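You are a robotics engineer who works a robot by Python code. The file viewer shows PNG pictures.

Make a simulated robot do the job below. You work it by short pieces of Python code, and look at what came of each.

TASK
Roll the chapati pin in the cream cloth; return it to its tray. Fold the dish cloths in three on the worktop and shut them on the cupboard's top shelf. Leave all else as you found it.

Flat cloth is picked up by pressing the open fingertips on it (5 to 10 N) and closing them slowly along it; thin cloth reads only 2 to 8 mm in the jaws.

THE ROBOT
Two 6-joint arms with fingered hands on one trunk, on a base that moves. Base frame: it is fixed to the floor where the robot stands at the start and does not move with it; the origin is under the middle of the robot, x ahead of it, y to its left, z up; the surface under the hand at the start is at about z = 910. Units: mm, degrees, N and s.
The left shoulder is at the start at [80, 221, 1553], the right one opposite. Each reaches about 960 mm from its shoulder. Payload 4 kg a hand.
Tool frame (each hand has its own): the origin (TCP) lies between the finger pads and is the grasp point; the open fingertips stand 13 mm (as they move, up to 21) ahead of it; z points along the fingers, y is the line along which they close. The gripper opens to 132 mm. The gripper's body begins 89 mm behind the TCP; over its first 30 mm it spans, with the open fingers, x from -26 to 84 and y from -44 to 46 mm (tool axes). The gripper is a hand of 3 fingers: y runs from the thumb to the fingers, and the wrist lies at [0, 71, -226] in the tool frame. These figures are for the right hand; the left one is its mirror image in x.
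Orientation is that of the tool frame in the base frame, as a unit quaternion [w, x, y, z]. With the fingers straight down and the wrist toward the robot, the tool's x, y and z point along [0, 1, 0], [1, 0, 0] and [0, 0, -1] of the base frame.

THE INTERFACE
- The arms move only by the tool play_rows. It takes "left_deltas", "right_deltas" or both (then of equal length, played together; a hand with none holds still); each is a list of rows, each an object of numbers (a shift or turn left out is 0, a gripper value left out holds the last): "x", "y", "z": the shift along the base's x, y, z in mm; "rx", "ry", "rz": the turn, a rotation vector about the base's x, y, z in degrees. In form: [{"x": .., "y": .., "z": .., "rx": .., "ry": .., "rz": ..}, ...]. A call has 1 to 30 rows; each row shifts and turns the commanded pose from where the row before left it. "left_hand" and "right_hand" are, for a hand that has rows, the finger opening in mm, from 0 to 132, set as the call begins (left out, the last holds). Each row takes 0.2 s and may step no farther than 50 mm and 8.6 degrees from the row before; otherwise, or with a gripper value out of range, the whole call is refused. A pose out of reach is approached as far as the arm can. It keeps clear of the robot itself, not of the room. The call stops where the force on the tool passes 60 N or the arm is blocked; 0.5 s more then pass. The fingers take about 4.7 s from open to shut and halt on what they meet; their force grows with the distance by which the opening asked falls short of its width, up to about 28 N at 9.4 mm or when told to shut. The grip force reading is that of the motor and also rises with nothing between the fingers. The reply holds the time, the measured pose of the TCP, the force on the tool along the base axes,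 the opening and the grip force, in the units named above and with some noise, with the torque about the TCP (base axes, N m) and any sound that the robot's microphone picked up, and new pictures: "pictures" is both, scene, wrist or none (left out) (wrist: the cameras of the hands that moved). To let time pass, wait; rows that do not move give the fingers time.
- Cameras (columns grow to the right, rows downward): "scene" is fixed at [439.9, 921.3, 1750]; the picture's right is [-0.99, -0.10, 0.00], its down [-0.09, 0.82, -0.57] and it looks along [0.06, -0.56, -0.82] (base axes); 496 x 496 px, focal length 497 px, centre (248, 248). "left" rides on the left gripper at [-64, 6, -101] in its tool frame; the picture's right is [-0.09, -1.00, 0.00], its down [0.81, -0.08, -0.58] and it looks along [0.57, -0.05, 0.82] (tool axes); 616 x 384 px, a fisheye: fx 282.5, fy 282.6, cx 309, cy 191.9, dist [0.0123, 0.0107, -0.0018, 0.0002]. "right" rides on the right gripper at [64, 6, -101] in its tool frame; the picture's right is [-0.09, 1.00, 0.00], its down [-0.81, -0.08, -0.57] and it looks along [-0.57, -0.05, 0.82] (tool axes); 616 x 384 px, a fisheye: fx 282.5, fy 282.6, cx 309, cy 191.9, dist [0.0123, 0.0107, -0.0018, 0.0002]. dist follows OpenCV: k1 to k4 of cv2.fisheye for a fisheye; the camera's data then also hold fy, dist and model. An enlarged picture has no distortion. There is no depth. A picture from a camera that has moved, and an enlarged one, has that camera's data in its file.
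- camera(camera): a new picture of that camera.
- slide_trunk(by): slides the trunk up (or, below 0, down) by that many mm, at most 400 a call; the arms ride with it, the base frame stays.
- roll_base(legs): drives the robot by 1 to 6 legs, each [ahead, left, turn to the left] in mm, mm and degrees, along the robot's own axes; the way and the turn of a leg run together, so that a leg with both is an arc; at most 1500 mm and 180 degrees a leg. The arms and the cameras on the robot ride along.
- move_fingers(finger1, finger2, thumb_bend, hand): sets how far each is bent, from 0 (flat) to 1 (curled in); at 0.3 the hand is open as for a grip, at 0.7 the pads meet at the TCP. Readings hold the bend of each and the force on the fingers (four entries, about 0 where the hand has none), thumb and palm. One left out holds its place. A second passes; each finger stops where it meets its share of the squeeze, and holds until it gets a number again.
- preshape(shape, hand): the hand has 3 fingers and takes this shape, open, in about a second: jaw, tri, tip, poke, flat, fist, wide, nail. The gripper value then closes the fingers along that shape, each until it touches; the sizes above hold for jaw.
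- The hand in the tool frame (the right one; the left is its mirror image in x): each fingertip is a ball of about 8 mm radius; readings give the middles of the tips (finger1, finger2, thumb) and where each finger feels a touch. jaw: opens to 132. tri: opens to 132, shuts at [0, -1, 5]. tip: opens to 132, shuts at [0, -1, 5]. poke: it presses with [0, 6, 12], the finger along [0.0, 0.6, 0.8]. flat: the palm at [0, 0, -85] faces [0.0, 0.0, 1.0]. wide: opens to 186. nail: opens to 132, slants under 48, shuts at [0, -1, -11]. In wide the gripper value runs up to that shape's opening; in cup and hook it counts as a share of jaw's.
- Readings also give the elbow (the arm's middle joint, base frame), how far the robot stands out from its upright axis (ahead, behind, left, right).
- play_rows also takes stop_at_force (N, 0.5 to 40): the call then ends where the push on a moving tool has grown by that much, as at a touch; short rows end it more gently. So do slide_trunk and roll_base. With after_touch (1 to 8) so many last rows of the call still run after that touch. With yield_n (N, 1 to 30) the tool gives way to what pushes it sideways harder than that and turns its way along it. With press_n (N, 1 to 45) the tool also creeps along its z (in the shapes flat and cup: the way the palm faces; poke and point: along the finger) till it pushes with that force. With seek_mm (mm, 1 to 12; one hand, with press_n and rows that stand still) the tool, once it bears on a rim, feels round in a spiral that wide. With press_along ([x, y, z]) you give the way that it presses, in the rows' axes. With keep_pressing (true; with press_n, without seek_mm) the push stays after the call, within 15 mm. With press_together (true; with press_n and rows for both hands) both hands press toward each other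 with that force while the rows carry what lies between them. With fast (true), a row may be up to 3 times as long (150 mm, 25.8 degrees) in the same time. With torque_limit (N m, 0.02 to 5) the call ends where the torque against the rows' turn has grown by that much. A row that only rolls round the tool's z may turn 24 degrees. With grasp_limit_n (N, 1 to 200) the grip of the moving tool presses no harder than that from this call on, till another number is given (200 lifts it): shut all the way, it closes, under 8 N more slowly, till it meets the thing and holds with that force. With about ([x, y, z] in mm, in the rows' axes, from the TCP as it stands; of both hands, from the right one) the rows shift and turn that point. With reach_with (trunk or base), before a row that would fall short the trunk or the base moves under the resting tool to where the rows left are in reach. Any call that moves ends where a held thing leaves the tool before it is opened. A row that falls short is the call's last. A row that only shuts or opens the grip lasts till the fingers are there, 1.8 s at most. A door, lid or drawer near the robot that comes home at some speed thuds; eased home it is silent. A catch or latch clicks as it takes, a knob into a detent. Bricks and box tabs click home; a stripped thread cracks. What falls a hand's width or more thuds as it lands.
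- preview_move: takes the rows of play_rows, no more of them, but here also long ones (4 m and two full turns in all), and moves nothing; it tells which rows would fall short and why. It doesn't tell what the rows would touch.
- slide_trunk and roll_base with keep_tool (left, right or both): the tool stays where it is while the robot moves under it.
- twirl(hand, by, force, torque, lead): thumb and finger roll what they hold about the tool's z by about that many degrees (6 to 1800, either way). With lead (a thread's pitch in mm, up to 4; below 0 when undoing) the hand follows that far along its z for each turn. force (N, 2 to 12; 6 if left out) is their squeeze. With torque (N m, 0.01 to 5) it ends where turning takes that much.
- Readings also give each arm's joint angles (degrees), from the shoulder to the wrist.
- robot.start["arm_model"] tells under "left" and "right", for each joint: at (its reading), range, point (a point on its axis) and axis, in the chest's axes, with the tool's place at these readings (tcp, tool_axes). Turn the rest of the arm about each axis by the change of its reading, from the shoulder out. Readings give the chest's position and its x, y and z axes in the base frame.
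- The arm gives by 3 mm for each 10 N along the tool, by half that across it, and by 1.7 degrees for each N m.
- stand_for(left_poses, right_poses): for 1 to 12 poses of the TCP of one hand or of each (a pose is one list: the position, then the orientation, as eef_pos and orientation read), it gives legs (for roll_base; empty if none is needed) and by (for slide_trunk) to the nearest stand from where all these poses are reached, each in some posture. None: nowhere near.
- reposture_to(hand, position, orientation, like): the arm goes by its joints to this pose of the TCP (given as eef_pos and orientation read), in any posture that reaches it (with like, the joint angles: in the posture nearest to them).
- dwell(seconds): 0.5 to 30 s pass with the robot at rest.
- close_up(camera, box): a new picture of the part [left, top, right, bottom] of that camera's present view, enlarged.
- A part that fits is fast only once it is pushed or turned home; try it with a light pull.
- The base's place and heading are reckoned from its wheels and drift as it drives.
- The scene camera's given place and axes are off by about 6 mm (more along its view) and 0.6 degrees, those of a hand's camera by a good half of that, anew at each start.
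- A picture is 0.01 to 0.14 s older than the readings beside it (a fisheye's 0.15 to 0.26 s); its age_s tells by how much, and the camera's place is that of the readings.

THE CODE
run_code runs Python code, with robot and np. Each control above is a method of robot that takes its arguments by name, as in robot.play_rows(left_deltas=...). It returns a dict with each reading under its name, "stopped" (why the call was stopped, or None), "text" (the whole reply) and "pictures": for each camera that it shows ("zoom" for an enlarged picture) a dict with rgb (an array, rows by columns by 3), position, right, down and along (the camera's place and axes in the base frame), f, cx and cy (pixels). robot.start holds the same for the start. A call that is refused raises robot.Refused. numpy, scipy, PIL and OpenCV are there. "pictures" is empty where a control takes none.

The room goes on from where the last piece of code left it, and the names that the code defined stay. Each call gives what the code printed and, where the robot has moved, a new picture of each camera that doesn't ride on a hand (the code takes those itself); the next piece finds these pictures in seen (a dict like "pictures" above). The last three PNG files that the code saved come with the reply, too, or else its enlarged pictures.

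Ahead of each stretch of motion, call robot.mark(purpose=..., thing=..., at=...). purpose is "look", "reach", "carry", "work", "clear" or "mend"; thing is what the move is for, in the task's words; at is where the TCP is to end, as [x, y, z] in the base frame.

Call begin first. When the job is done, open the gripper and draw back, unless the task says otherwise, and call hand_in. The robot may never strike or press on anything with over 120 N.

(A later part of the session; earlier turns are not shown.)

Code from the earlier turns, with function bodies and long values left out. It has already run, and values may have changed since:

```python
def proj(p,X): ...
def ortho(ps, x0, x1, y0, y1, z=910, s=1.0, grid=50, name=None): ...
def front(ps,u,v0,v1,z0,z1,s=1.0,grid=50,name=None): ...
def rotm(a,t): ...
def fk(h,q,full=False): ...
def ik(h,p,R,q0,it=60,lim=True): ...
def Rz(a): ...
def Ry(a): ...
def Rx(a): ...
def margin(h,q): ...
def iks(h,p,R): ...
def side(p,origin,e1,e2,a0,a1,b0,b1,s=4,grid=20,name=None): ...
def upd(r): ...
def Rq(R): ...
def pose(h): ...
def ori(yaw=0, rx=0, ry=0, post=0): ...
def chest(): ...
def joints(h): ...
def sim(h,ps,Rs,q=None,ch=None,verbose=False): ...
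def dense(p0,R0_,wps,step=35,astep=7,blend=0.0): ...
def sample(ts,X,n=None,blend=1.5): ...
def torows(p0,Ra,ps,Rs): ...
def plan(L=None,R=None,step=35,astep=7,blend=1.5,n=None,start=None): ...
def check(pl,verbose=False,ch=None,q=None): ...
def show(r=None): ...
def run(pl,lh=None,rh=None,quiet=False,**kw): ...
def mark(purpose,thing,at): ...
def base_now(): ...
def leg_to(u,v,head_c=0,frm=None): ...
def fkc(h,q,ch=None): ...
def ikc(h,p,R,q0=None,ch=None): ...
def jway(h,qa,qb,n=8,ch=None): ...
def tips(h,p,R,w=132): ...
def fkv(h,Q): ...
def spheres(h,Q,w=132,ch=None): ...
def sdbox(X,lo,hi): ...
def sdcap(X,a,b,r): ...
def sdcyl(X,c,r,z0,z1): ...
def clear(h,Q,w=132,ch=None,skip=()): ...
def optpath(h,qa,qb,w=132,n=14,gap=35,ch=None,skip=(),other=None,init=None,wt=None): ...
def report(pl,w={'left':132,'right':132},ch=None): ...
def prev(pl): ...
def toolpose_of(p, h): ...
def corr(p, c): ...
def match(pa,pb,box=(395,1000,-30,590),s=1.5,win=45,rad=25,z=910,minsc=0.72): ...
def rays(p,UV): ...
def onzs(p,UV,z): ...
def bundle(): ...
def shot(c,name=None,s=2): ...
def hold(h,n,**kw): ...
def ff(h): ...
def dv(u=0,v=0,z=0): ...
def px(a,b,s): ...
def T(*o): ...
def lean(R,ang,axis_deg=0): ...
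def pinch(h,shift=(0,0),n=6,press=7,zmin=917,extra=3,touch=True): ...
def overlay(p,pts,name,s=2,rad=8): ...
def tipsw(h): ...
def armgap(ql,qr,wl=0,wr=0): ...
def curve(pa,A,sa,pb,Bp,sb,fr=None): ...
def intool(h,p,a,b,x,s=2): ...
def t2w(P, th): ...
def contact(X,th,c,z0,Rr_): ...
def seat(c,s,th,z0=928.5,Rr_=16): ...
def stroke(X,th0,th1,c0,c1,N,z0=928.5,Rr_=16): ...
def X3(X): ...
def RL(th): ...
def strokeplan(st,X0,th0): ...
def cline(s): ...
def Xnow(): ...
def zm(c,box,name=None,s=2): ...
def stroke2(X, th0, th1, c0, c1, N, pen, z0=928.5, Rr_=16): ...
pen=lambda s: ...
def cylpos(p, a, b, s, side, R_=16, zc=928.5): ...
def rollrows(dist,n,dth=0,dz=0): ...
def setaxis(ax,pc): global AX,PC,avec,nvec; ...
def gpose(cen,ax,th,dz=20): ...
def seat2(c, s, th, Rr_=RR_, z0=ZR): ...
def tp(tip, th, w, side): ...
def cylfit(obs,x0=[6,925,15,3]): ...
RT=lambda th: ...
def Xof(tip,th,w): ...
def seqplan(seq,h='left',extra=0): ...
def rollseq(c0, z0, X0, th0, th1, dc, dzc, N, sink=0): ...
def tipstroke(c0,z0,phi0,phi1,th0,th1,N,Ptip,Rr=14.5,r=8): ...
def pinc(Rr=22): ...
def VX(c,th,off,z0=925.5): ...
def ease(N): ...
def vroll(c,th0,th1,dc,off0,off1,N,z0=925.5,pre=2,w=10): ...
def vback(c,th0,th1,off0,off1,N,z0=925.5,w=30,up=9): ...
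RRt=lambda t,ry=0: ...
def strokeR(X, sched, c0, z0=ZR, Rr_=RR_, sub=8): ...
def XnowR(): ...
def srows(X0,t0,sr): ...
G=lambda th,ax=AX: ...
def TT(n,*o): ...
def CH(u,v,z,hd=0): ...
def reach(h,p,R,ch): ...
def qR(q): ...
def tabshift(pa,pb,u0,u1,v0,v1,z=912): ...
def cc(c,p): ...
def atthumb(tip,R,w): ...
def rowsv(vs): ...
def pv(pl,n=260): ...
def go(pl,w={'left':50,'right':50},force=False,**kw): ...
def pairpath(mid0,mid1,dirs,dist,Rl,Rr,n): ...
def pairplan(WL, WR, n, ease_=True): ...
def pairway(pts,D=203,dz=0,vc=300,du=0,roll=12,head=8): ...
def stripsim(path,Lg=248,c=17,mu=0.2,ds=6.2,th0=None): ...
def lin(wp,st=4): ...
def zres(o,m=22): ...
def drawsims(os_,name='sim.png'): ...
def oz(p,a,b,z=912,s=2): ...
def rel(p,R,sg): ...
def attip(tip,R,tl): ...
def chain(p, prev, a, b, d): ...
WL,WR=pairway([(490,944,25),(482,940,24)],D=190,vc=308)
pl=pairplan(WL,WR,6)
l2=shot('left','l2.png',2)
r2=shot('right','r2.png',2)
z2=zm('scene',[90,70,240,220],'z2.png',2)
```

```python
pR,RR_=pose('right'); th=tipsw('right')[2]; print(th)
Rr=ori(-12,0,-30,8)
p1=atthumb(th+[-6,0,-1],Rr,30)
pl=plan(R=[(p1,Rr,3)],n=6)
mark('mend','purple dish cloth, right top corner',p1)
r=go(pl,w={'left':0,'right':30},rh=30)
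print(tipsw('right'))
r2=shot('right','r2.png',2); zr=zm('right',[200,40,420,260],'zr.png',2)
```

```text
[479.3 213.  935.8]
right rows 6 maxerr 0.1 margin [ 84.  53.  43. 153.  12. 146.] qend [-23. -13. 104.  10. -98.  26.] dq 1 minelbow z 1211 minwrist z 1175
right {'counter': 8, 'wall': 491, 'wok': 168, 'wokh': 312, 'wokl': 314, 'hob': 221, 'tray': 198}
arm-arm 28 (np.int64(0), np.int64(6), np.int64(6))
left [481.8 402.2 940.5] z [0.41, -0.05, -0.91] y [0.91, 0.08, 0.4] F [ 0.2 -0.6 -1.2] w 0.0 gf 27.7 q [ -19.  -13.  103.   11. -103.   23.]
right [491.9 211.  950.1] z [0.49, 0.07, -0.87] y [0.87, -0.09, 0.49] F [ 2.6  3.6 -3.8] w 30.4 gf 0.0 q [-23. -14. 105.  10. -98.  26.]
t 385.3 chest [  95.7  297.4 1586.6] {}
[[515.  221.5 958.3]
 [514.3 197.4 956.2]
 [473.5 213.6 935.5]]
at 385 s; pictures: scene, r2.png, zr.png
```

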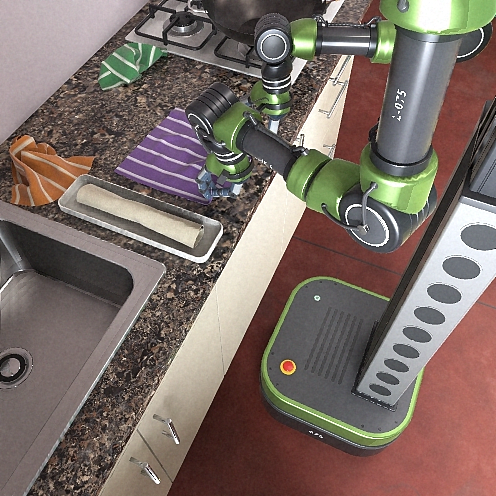

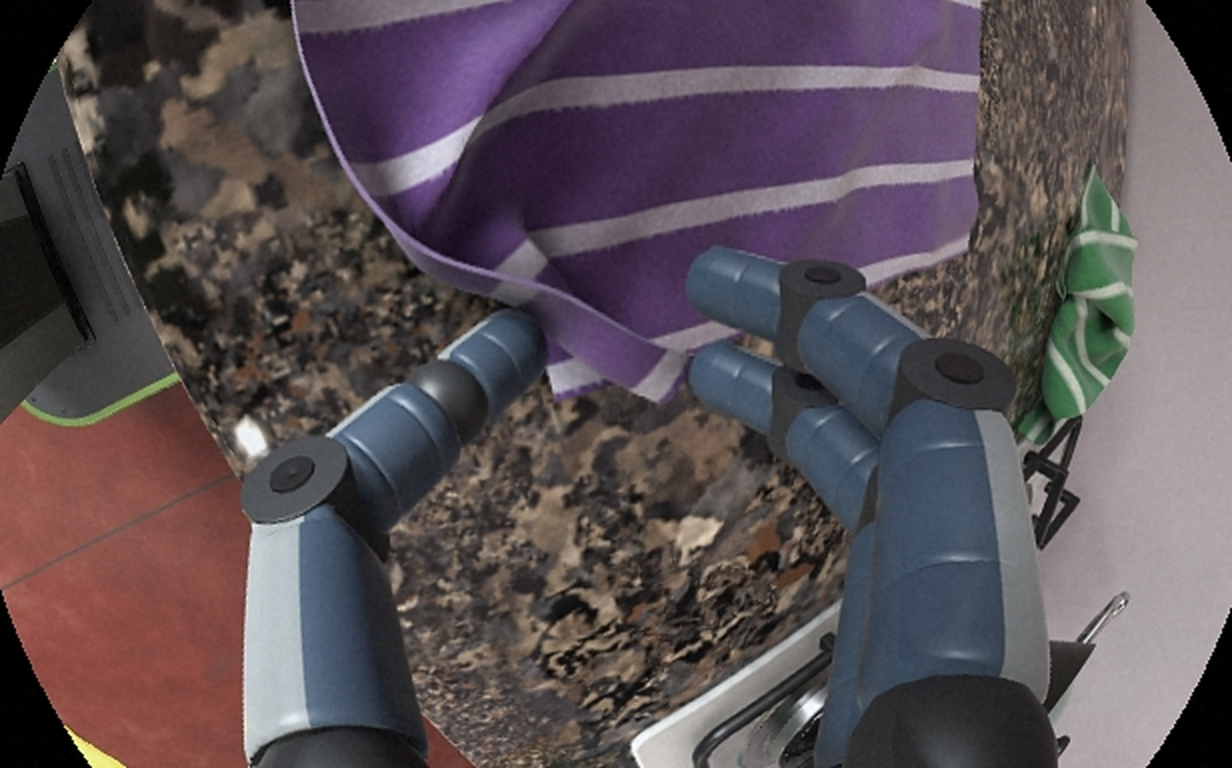

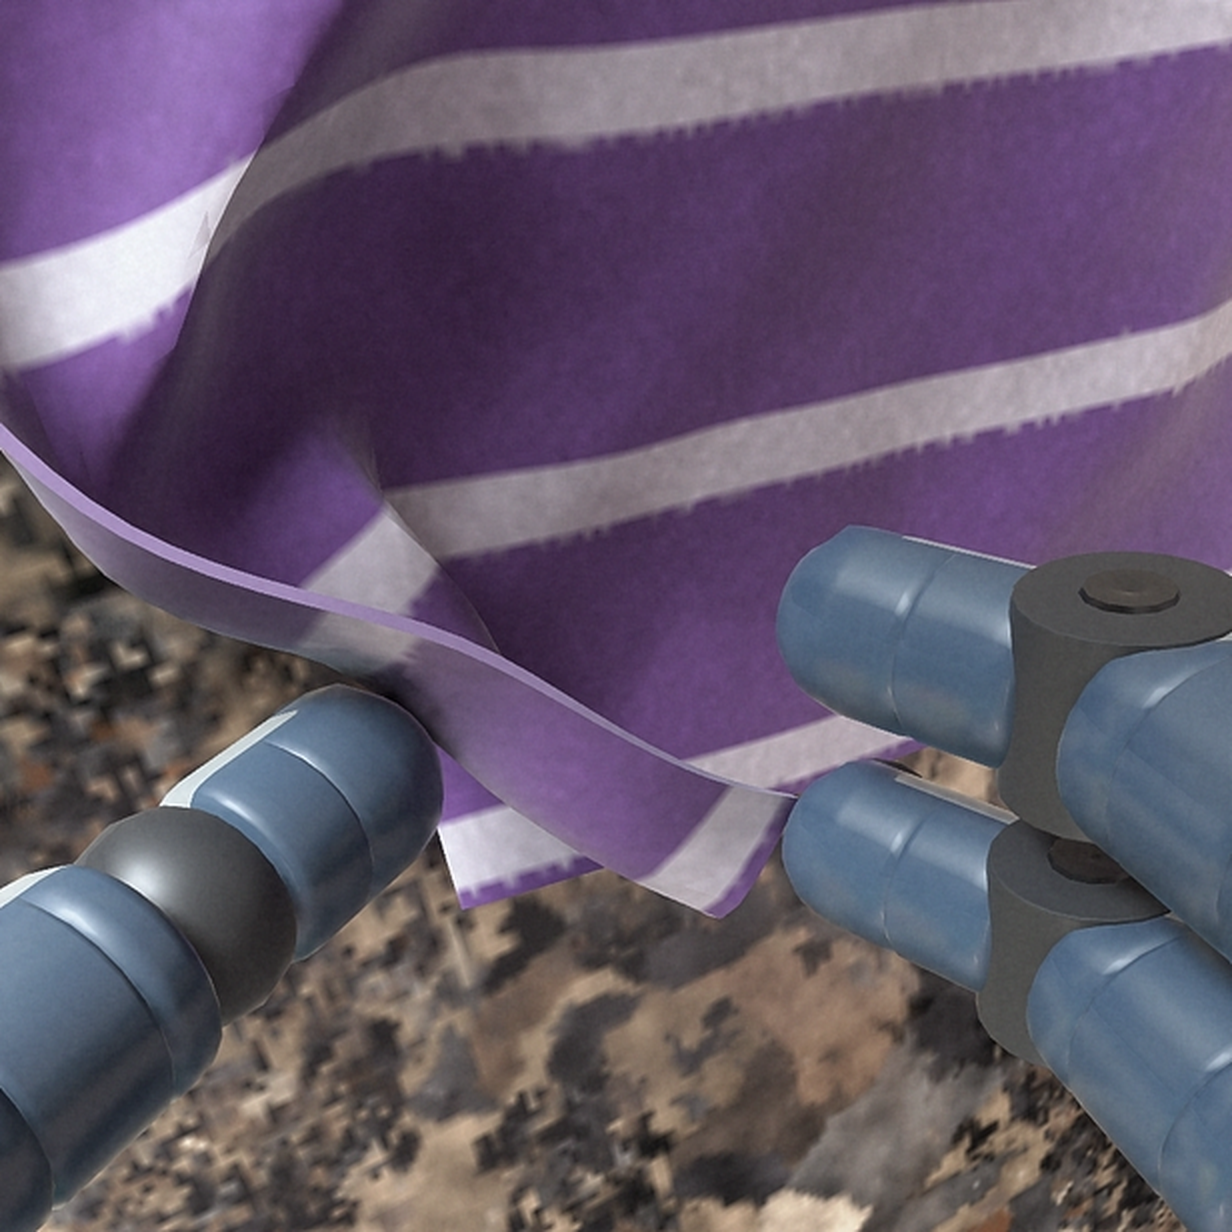

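```python
s2=shot('scene',None,2)
print(proj(s2,np.array([500,195,935.])))
z2=zm('scene',[225,105,295,175],'z2.png',2)
for z in (915,925,935,945,950): print(z,'tip',oz(zr,797,797,z),'f2',oz(zr,720,917,z),'f1',oz(zr,463,908,z),'S6',oz(zr,355,615,z),'S5',oz(r2,365,180,z))
```

```text
[[243.3 129.7]]
915 tip [532. 178. 915.] f2 [518. 166. 915.] f1 [485. 183. 915.] S6 [482. 221. 915.] S5 [455. 257. 915.]
925 tip [526. 185. 925.] f2 [513. 173. 925.] f1 [482. 189. 925.] S6 [480. 224. 925.] S5 [454. 257. 925.]
935 tip [520. 191. 935.] f2 [508. 181. 935.] f1 [479. 195. 935.] S6 [477. 227. 935.] S5 [454. 258. 935.]
945 tip [513. 198. 945.] f2 [502. 188. 945.] f1 [477. 201. 945.] S6 [475. 231. 945.] S5 [453. 258. 945.]
950 tip [510. 201. 950.] f2 [500. 192. 950.] f1 [475. 205. 950.] S6 [473. 232. 950.] S5 [453. 259. 950.]
at 385 s; pictures: z2.png
```

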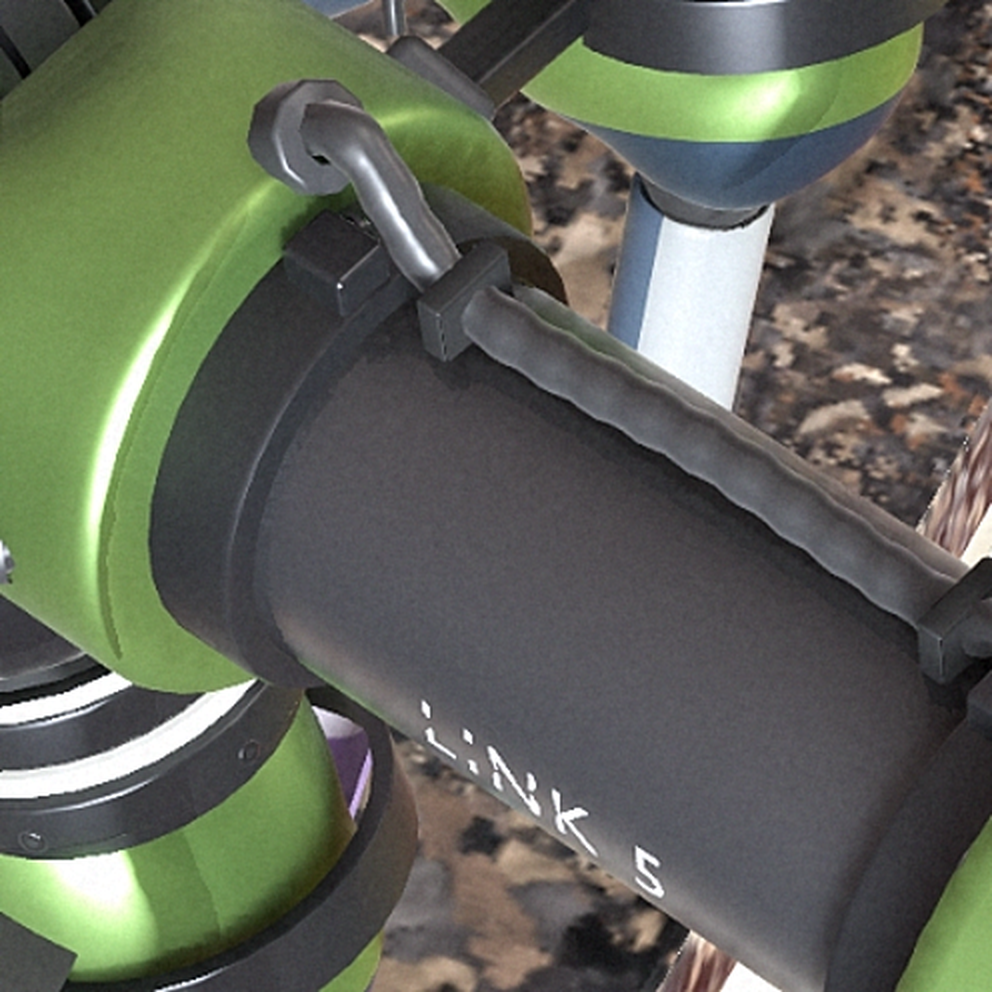

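```python
zr_a=zr; r2_a=r2
Rr=ori(-4,0,-24,30)
p1=atthumb(np.array([474,196,928.]),Rr,40)
pl=plan(R=[(p1,Rr,5)])
mark('mend','purple dish cloth, right top corner',p1)
r=go(pl,w={'left':0,'right':40},rh=40)
print(tipsw('right'))
r2=shot('right','r2.png',2); zr=zm('right',[200,40,420,260],'zr.png',2)
```

```text
right rows 6 maxerr 0.1 margin [ 84.  53.  43. 154.   8. 149.] qend [ -21.   -9.   99.   -0. -107.   -6.] dq 7 minelbow z 1210 minwrist z 1178
right {'counter': 9, 'wall': 470, 'wok': 152, 'wokh': 312, 'wokl': 296, 'hob': 199, 'tray': 206}
arm-arm 33 (np.int64(0), np.int64(6), np.int64(6))
left [481.9 402.2 940.4] z [0.41, -0.05, -0.91] y [0.91, 0.08, 0.4] F [ 0.4 -0.6 -1.1] w 0.0 gf 27.9 q [ -19.  -13.  103.   11. -103.   23.]
right [496.2 206.3 943.1] z [0.35, 0.2, -0.91] y [0.82, 0.4, 0.4] F [ 1.6  2.7 -2. ] w 40.0 gf 0.0 q [ -20.   -9.  100.   -0. -107.   -6.]
t 386.8 chest [  96.   297.5 1586.6] {}
[[515.4 228.8 950.5]
 [526.  208.  949.3]
 [474.6 195.9 927.9]]
at 387 s; pictures: scene, r2.png, zr.png
```

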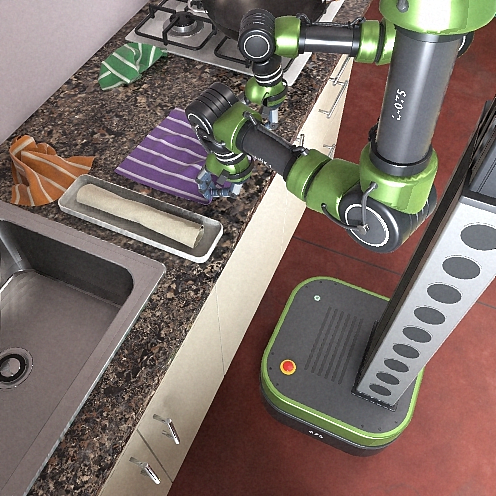

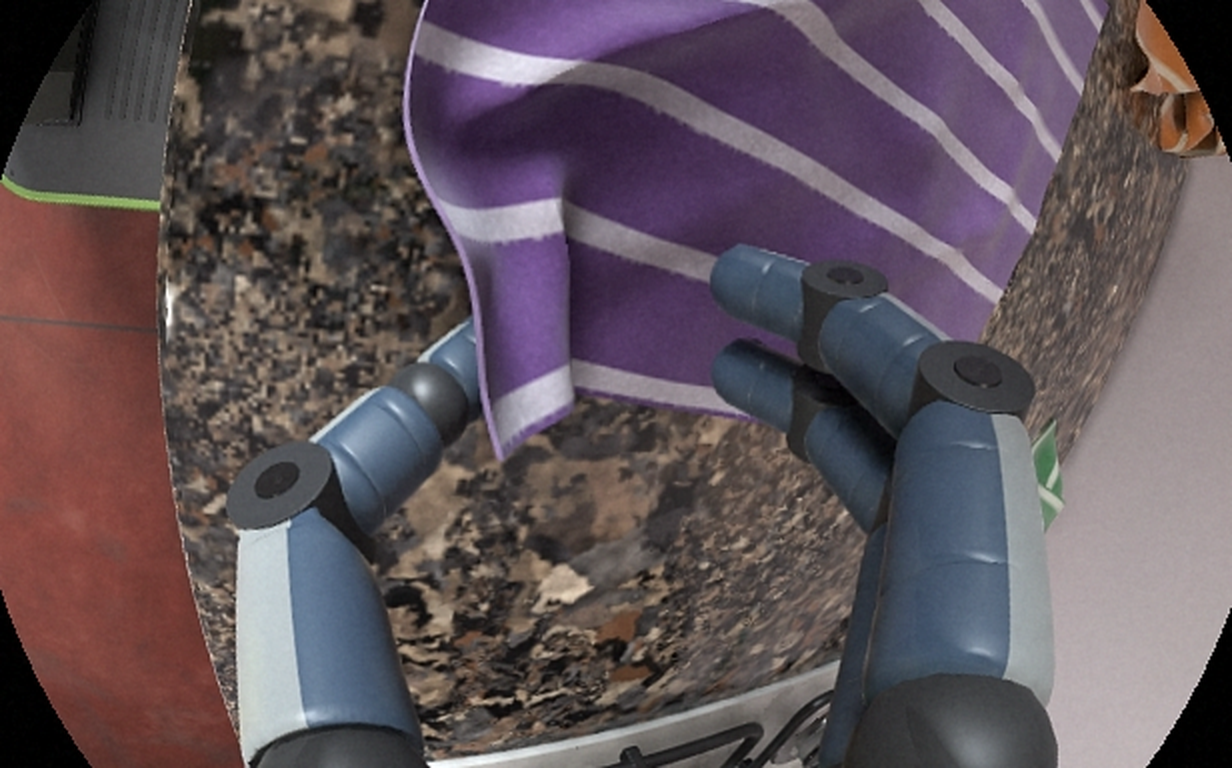

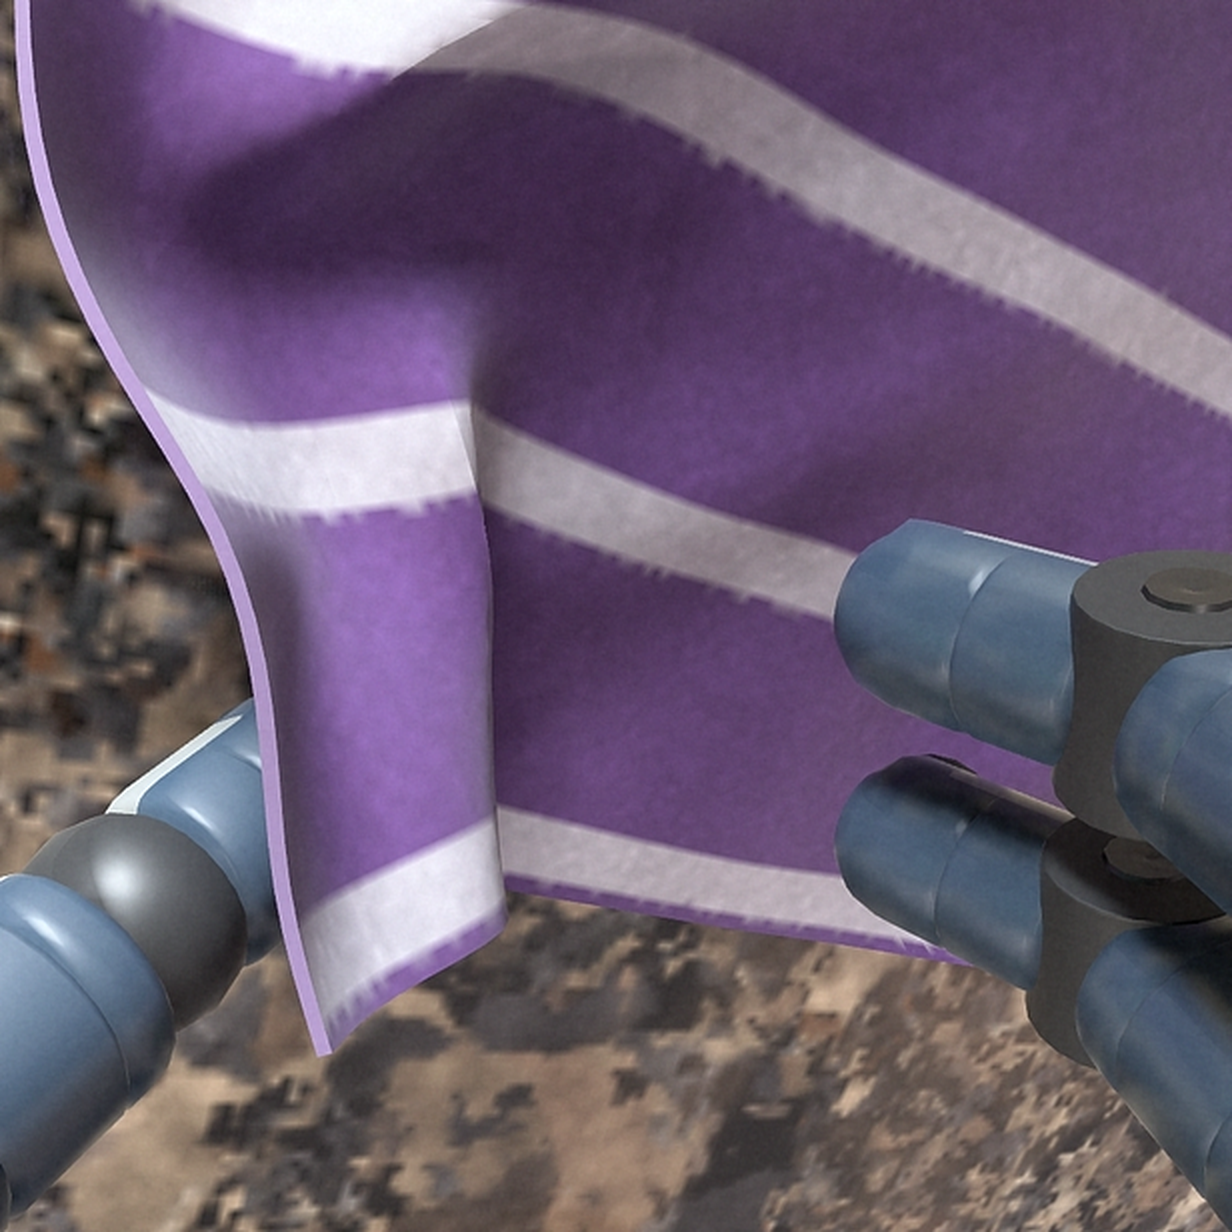

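```python
Rr=ori(-8,0,-32,22)
pe=attip(np.array([474,196,943.]),Rr,np.array([0,-3,2.7]))
pl=plan(R=[(pe,Rr,3)],n=7)
mark('mend','purple dish cloth, right top corner',pe)
r=go(pl,w={'left':0,'right':20},rh=0)
r=hold('right',3,right_hand=0)
print(tipsw('right'))
r2=shot('right','r2.png',2); zr=zm('right',[200,40,420,260],'zr.png',2)
```

```text
right rows 7 maxerr 0.0 margin [ 86.  49.  40. 159.   8. 167.] qend [-20. -17. 107.   5. -97.   4.] dq 2 minelbow z 1210 minwrist z 1175
right {'counter': 13, 'wall': 474, 'wok': 152, 'wokh': 312, 'wokl': 298, 'hob': 197, 'tray': 221}
arm-arm 55 (np.int64(0), np.int64(6), np.int64(6))
left [481.7 402.1 940.5] z [0.41, -0.05, -0.91] y [0.91, 0.08, 0.4] F [ 0.5 -0.8 -1.1] w 0.0 gf 28.3 q [ -19.  -13.  103.   11. -103.   23.]
right [475.9 196.2 946.9] z [0.49, 0.2, -0.85] y [0.83, 0.19, 0.53] F [ 2.1  2.9 -3. ] w 0.0 gf 0.1 q [-20. -18. 107.   5. -97.   4.]
t 388.8 chest [  95.5  297.4 1586.6] {}
[[478.3 209.5 945.6]
 [485.6 186.5 943.2]
 [475.2 196.1 941.9]]
at 391 s; pictures: scene, r2.png, zr.png
```

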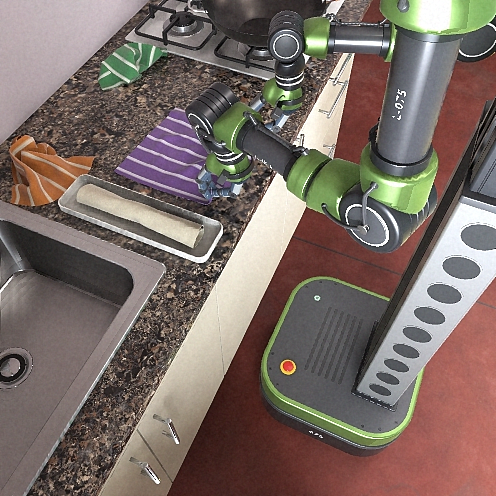

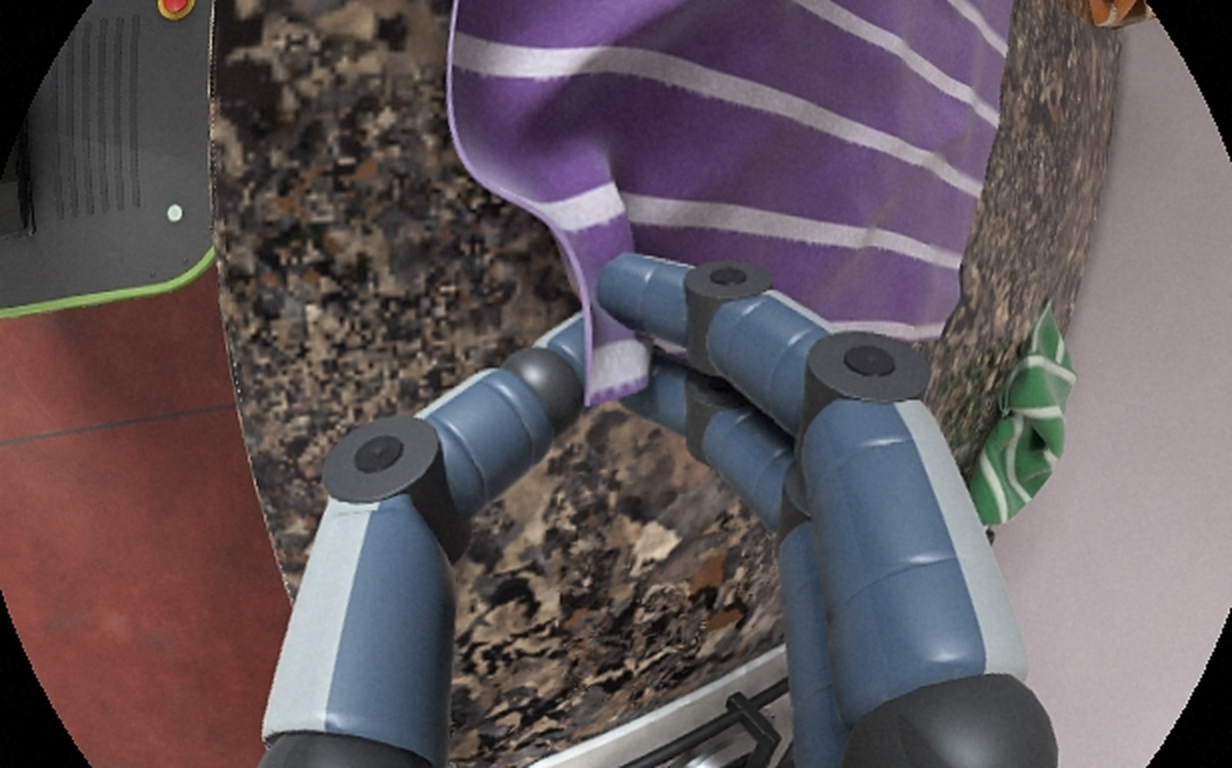

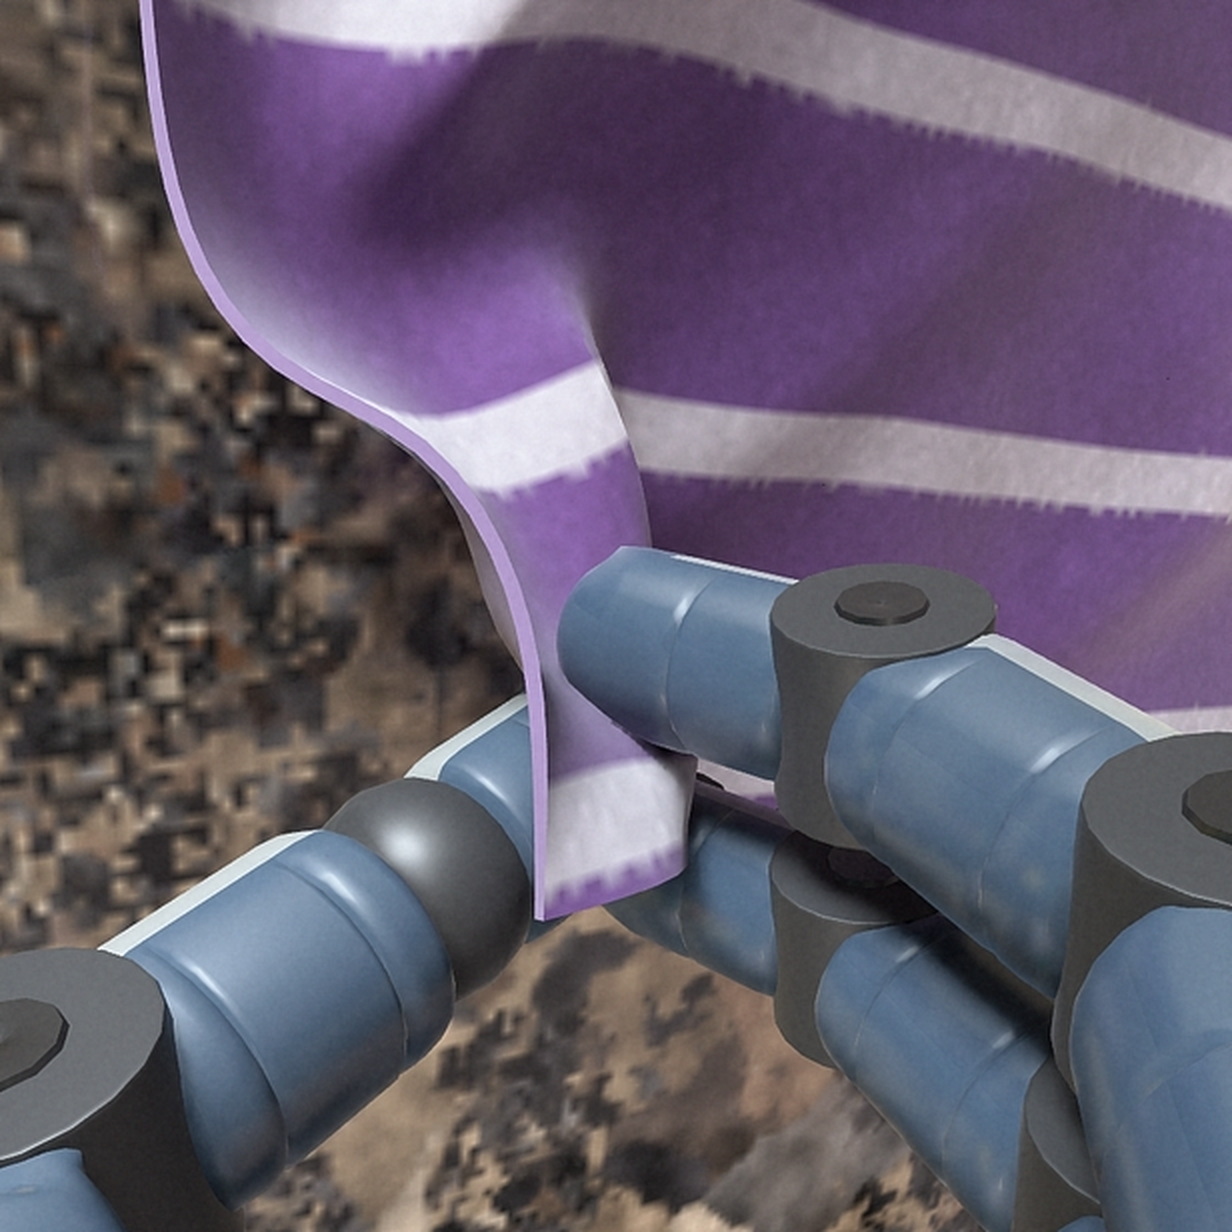

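```python
Rr=ori(-12,0,-27,10)
pl=plan(L=[(np.array([480,403,940.]),pose('left')[1],1)],R=[(np.array([470,180,940.]),Rr,5)],n=5)
mark('mend','open out purple dish cloth',(470,180,940))
r=go(pl,w={'left':0,'right':0})
l2=shot('left','l2.png',2); r2=shot('right','r2.png',2)
z2=zm('scene',[90,70,240,220],'z2.png',2)
o2=ortho([r2],440,780,110,450,z=914,s=2.5,grid=50,name='o2.png')
```

```text
left rows 5 maxerr 0.2 margin [ 88.  53.  45. 153.  12. 150.] qend [ -19.  -13.  102.   11. -103.   22.] dq 0 minelbow z 1213 minwrist z 1174
right rows 5 maxerr 0.1 margin [ 87.  49.  41. 155.  15. 153.] qend [ -18.  -16.  105.    9. -100.   19.] dq 4 minelbow z 1216 minwrist z 1172
left {'counter': 14, 'wall': 491, 'wok': 331, 'wokh': 522, 'wokl': 459, 'hob': 377, 'tray': 37}
right {'counter': 13, 'wall': 513, 'wok': 146, 'wokh': 305, 'wokl': 311, 'hob': 194, 'tray': 226}
arm-arm 66 (np.int64(2), np.int64(6), np.int64(6))
left [480.5 403.2 940.2] z [0.41, -0.05, -0.91] y [0.91, 0.08, 0.4] F [ 0.2 -1.1 -1.2] w 0.0 gf 28.0 q [ -19.  -13.  103.   11. -103.   23.]
right [469.5 179.6 939.9] z [0.45, 0.08, -0.89] y [0.89, -0.05, 0.45] F [ 2.5  4.5 -3. ] w 0.0 gf 28.3 q [ -18.  -17.  106.    9. -100.   18.]
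t 393.7 chest [  95.5  297.4 1586.6] {}
at 396 s; pictures: scene, r2.png, z2.png, o2.png
```

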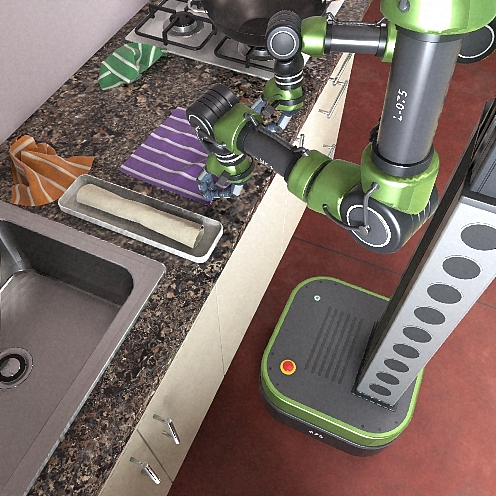

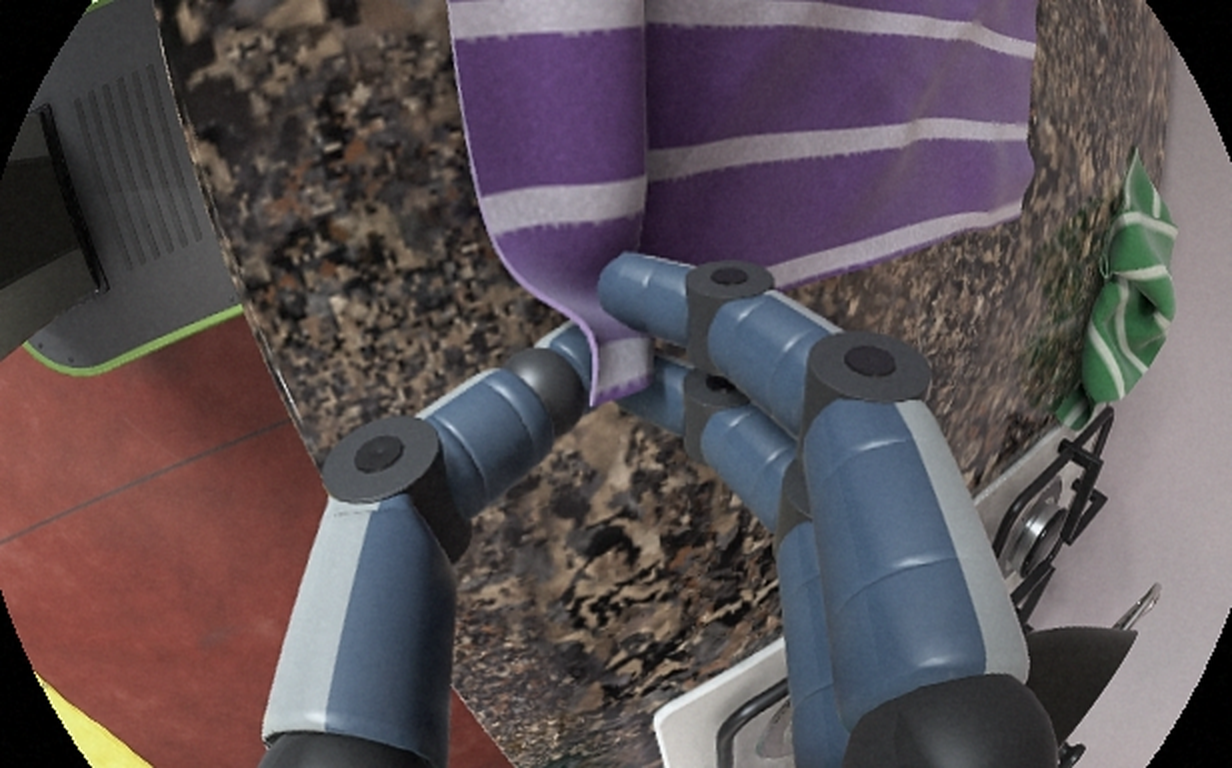

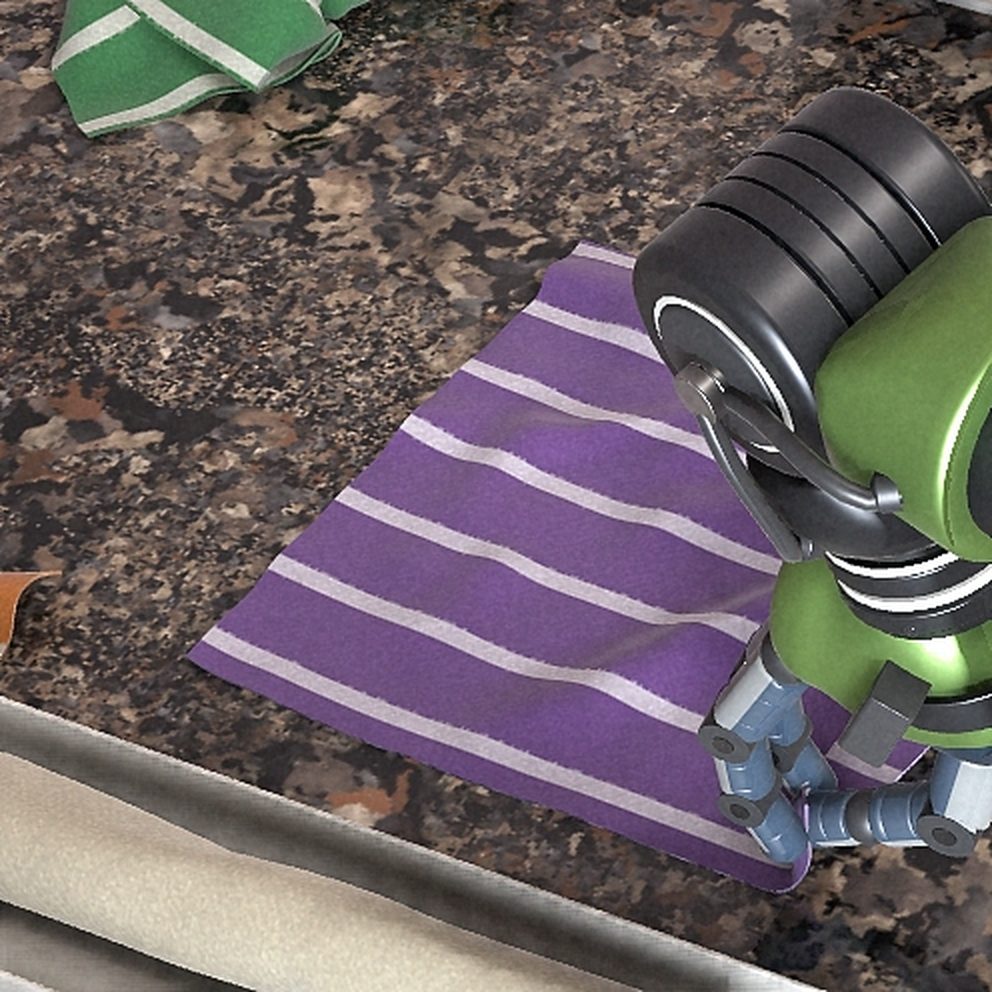

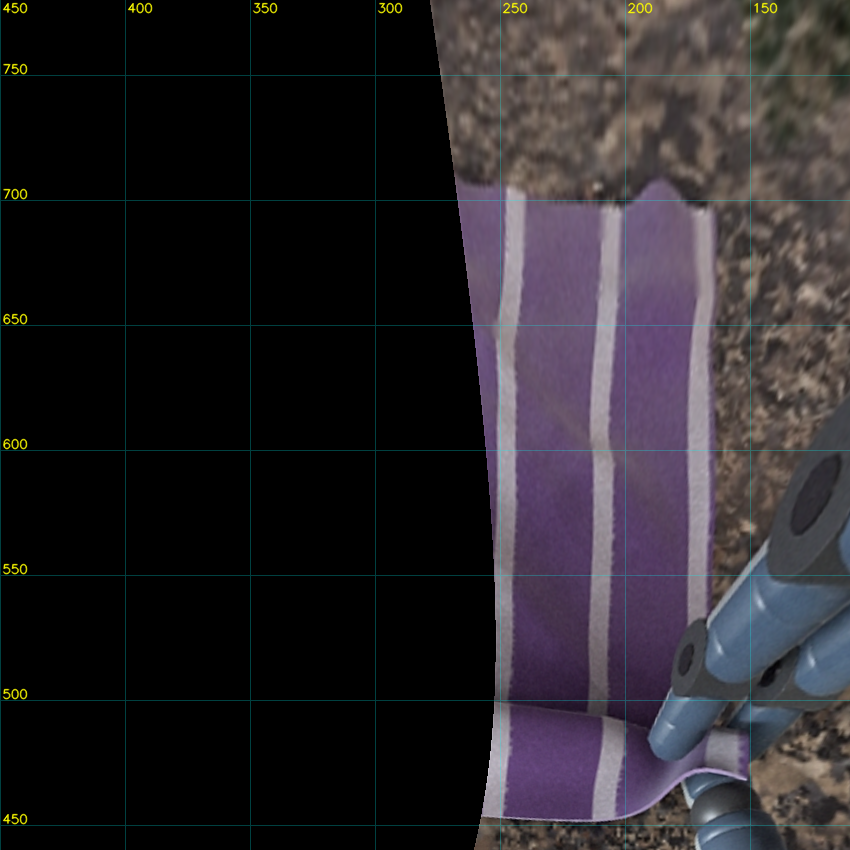

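```python
def pw(pts,D,vc,roll=12,head=8):
    # pts: (uL,zL,uR,zR,tilt[,dv])
    WL=[];WR=[]
    for p in pts:
        uL,zL,uR,zR,t=p[:5]; d=p[5] if len(p)>5 else 0
        WL.append((np.array([uL,vc+d+D/2,zL],float),ori(roll,0,-t,-head)))
        WR.append((np.array([uR,vc+d-D/2,zR],float),ori(-roll,0,-t,head)))
    return WL,WR
print(type(WL[0]),len(WL[0]))
WL,WR=pw([(520,977,509,977,32,2),(570,1034,558,1034,44,1),(620,1093,607,1093,55,0)],D=223,vc=289)
pl=pairplan(WL,WR,15)
mark('work','fold purple dish cloth in three',(613,289,1093))
r=go(pl,w={'left':0,'right':0})
l2=shot('left','l2.png',2); r2=shot('right','r2.png',2)
z2=zm('scene',[90,60,240,210],'z2.png',2)
```

```text
<class 'tuple'> 2
left rows 15 maxerr 0.2 margin [ 88.  53.  30. 154.  12. 150.] qend [-15.  -9. 117.   6. -91.  16.] dq 1 minelbow z 1211 minwrist z 1176
right rows 15 maxerr 0.2 margin [ 89.  50.  28. 155.  14. 153.] qend [-13. -11. 119.   6. -91.  14.] dq 1 minelbow z 1211 minwrist z 1174
left {'counter': 16, 'wall': 380, 'wok': 327, 'wokh': 523, 'wokl': 426, 'hob': 379, 'tray': 37}
right {'counter': 15, 'wall': 393, 'wok': 138, 'wokh': 305, 'wokl': 230, 'hob': 194, 'tray': 229}
arm-arm 68 (np.int64(0), np.int64(6), np.int64(6))
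left [ 620.3  400.7 1092.8] z [0.81, -0.12, -0.58] y [0.59, 0.12, 0.8] F [-0.5 -1.7 -2.7] w 0.0 gf 27.8 q [-15.  -9. 117.   6. -92.  16.]
right [ 607.4  177.5 1093.3] z [0.81, 0.11, -0.57] y [0.58, -0.13, 0.8] F [ 2.8  2.8 -5.4] w 0.0 gf 27.4 q [-13. -12. 120.   6. -91.  14.]
t 400.4 chest [  96.1  297.4 1586.6] {}
at 403 s; pictures: scene, l2.png, r2.png, z2.png
```

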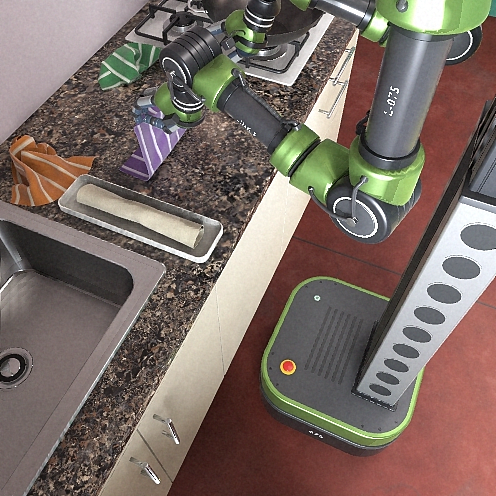

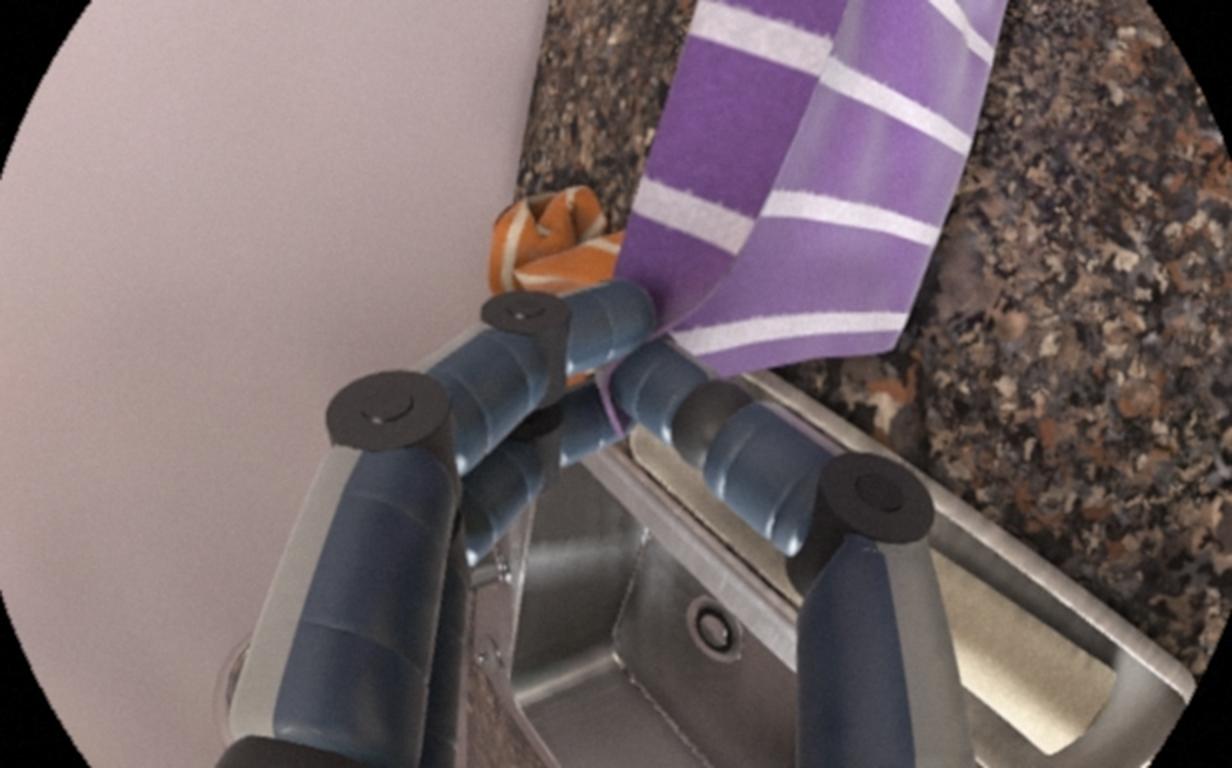

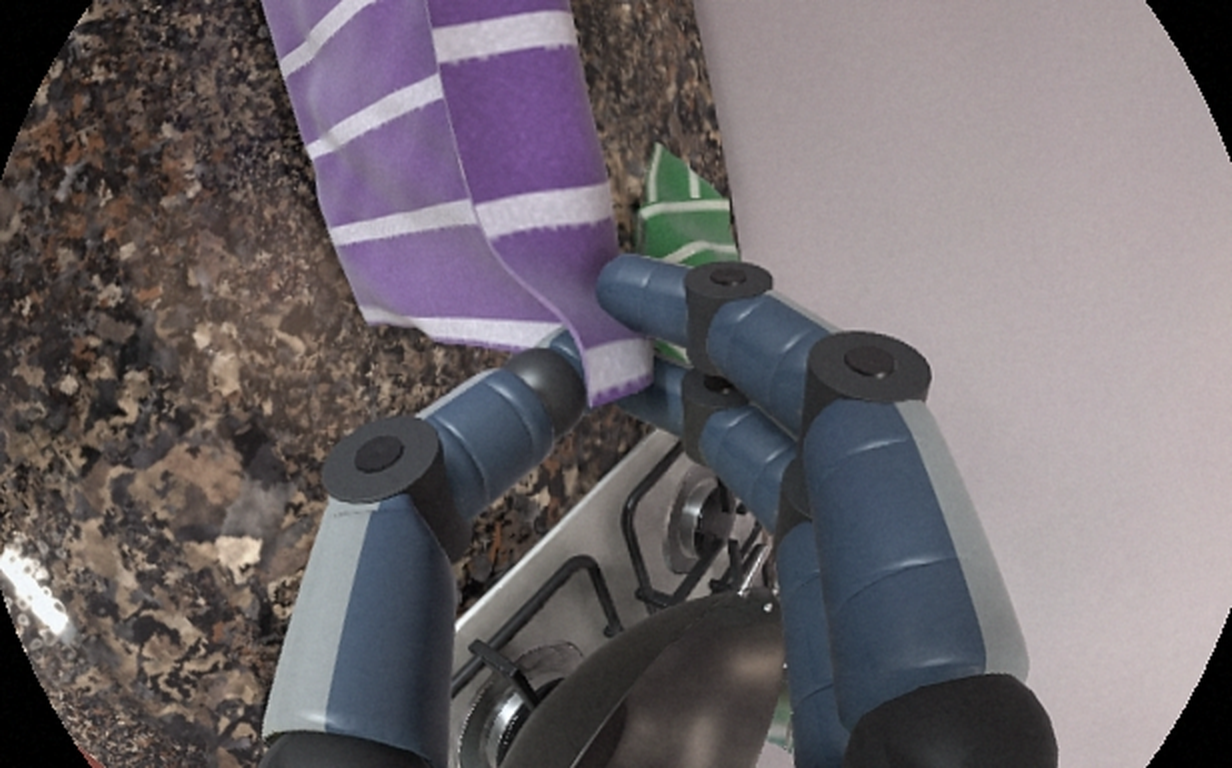

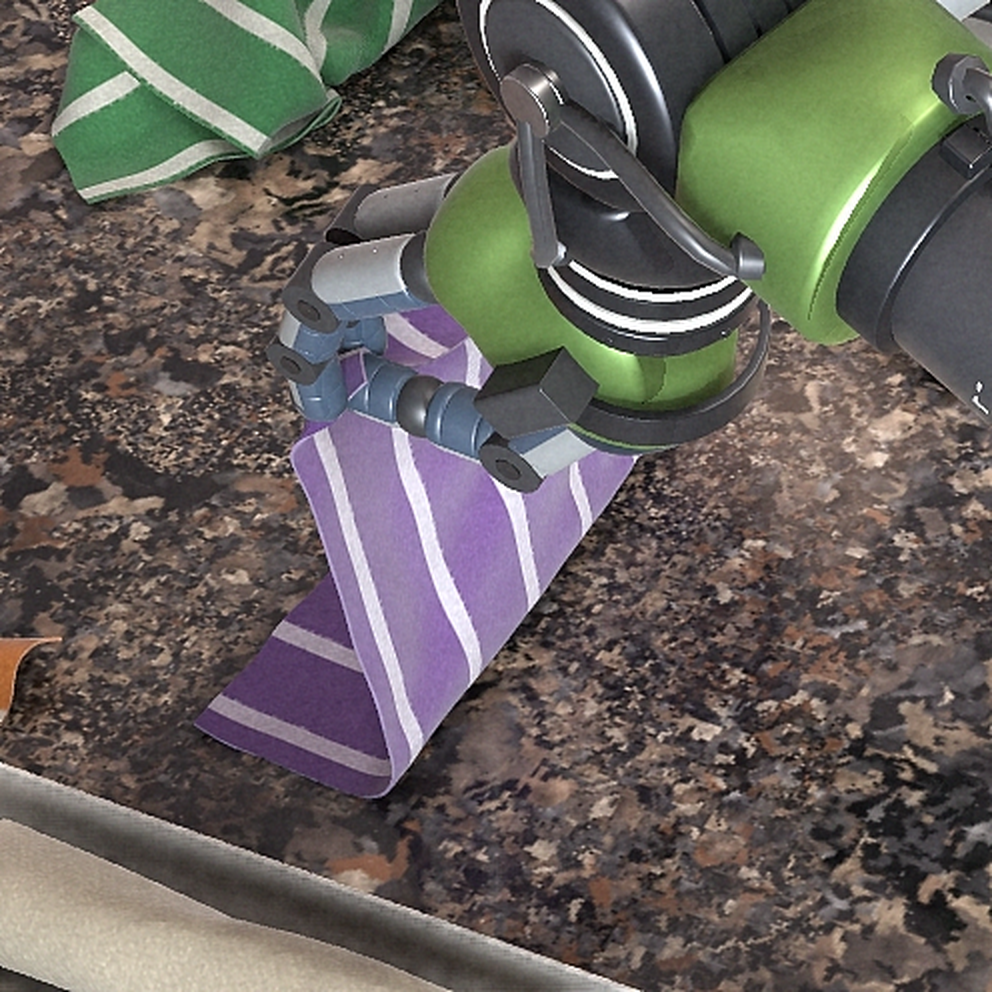

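```python
print('far L',oz(z2,195,728,914),'bend L',oz(z2,385,796,917))
for nm,(a,b) in dict(L=(895,348),S1=(903,322),S2=(936,235),S3=(968,145),S4=(993,52)).items(): print(nm,oz(l2,a,b,925))
for nm,(a,b) in dict(S7=(368,320),S6=(333,235),S5=(310,150),S4=(283,68)).items(): print(nm,oz(r2,a,b,925))
```

```text
far L [710. 411. 914.] bend L [633. 413. 917.]
L [627. 414. 925.]
S1 [629. 402. 925.]
S2 [628. 361. 925.]
S3 [627. 319. 925.]
S4 [628. 277. 925.]
S7 [629. 164. 925.]
S6 [627. 206. 925.]
S5 [630. 246. 925.]
S4 [629. 285. 925.]
at 403 s; pictures: none, as the robot has not moved
```

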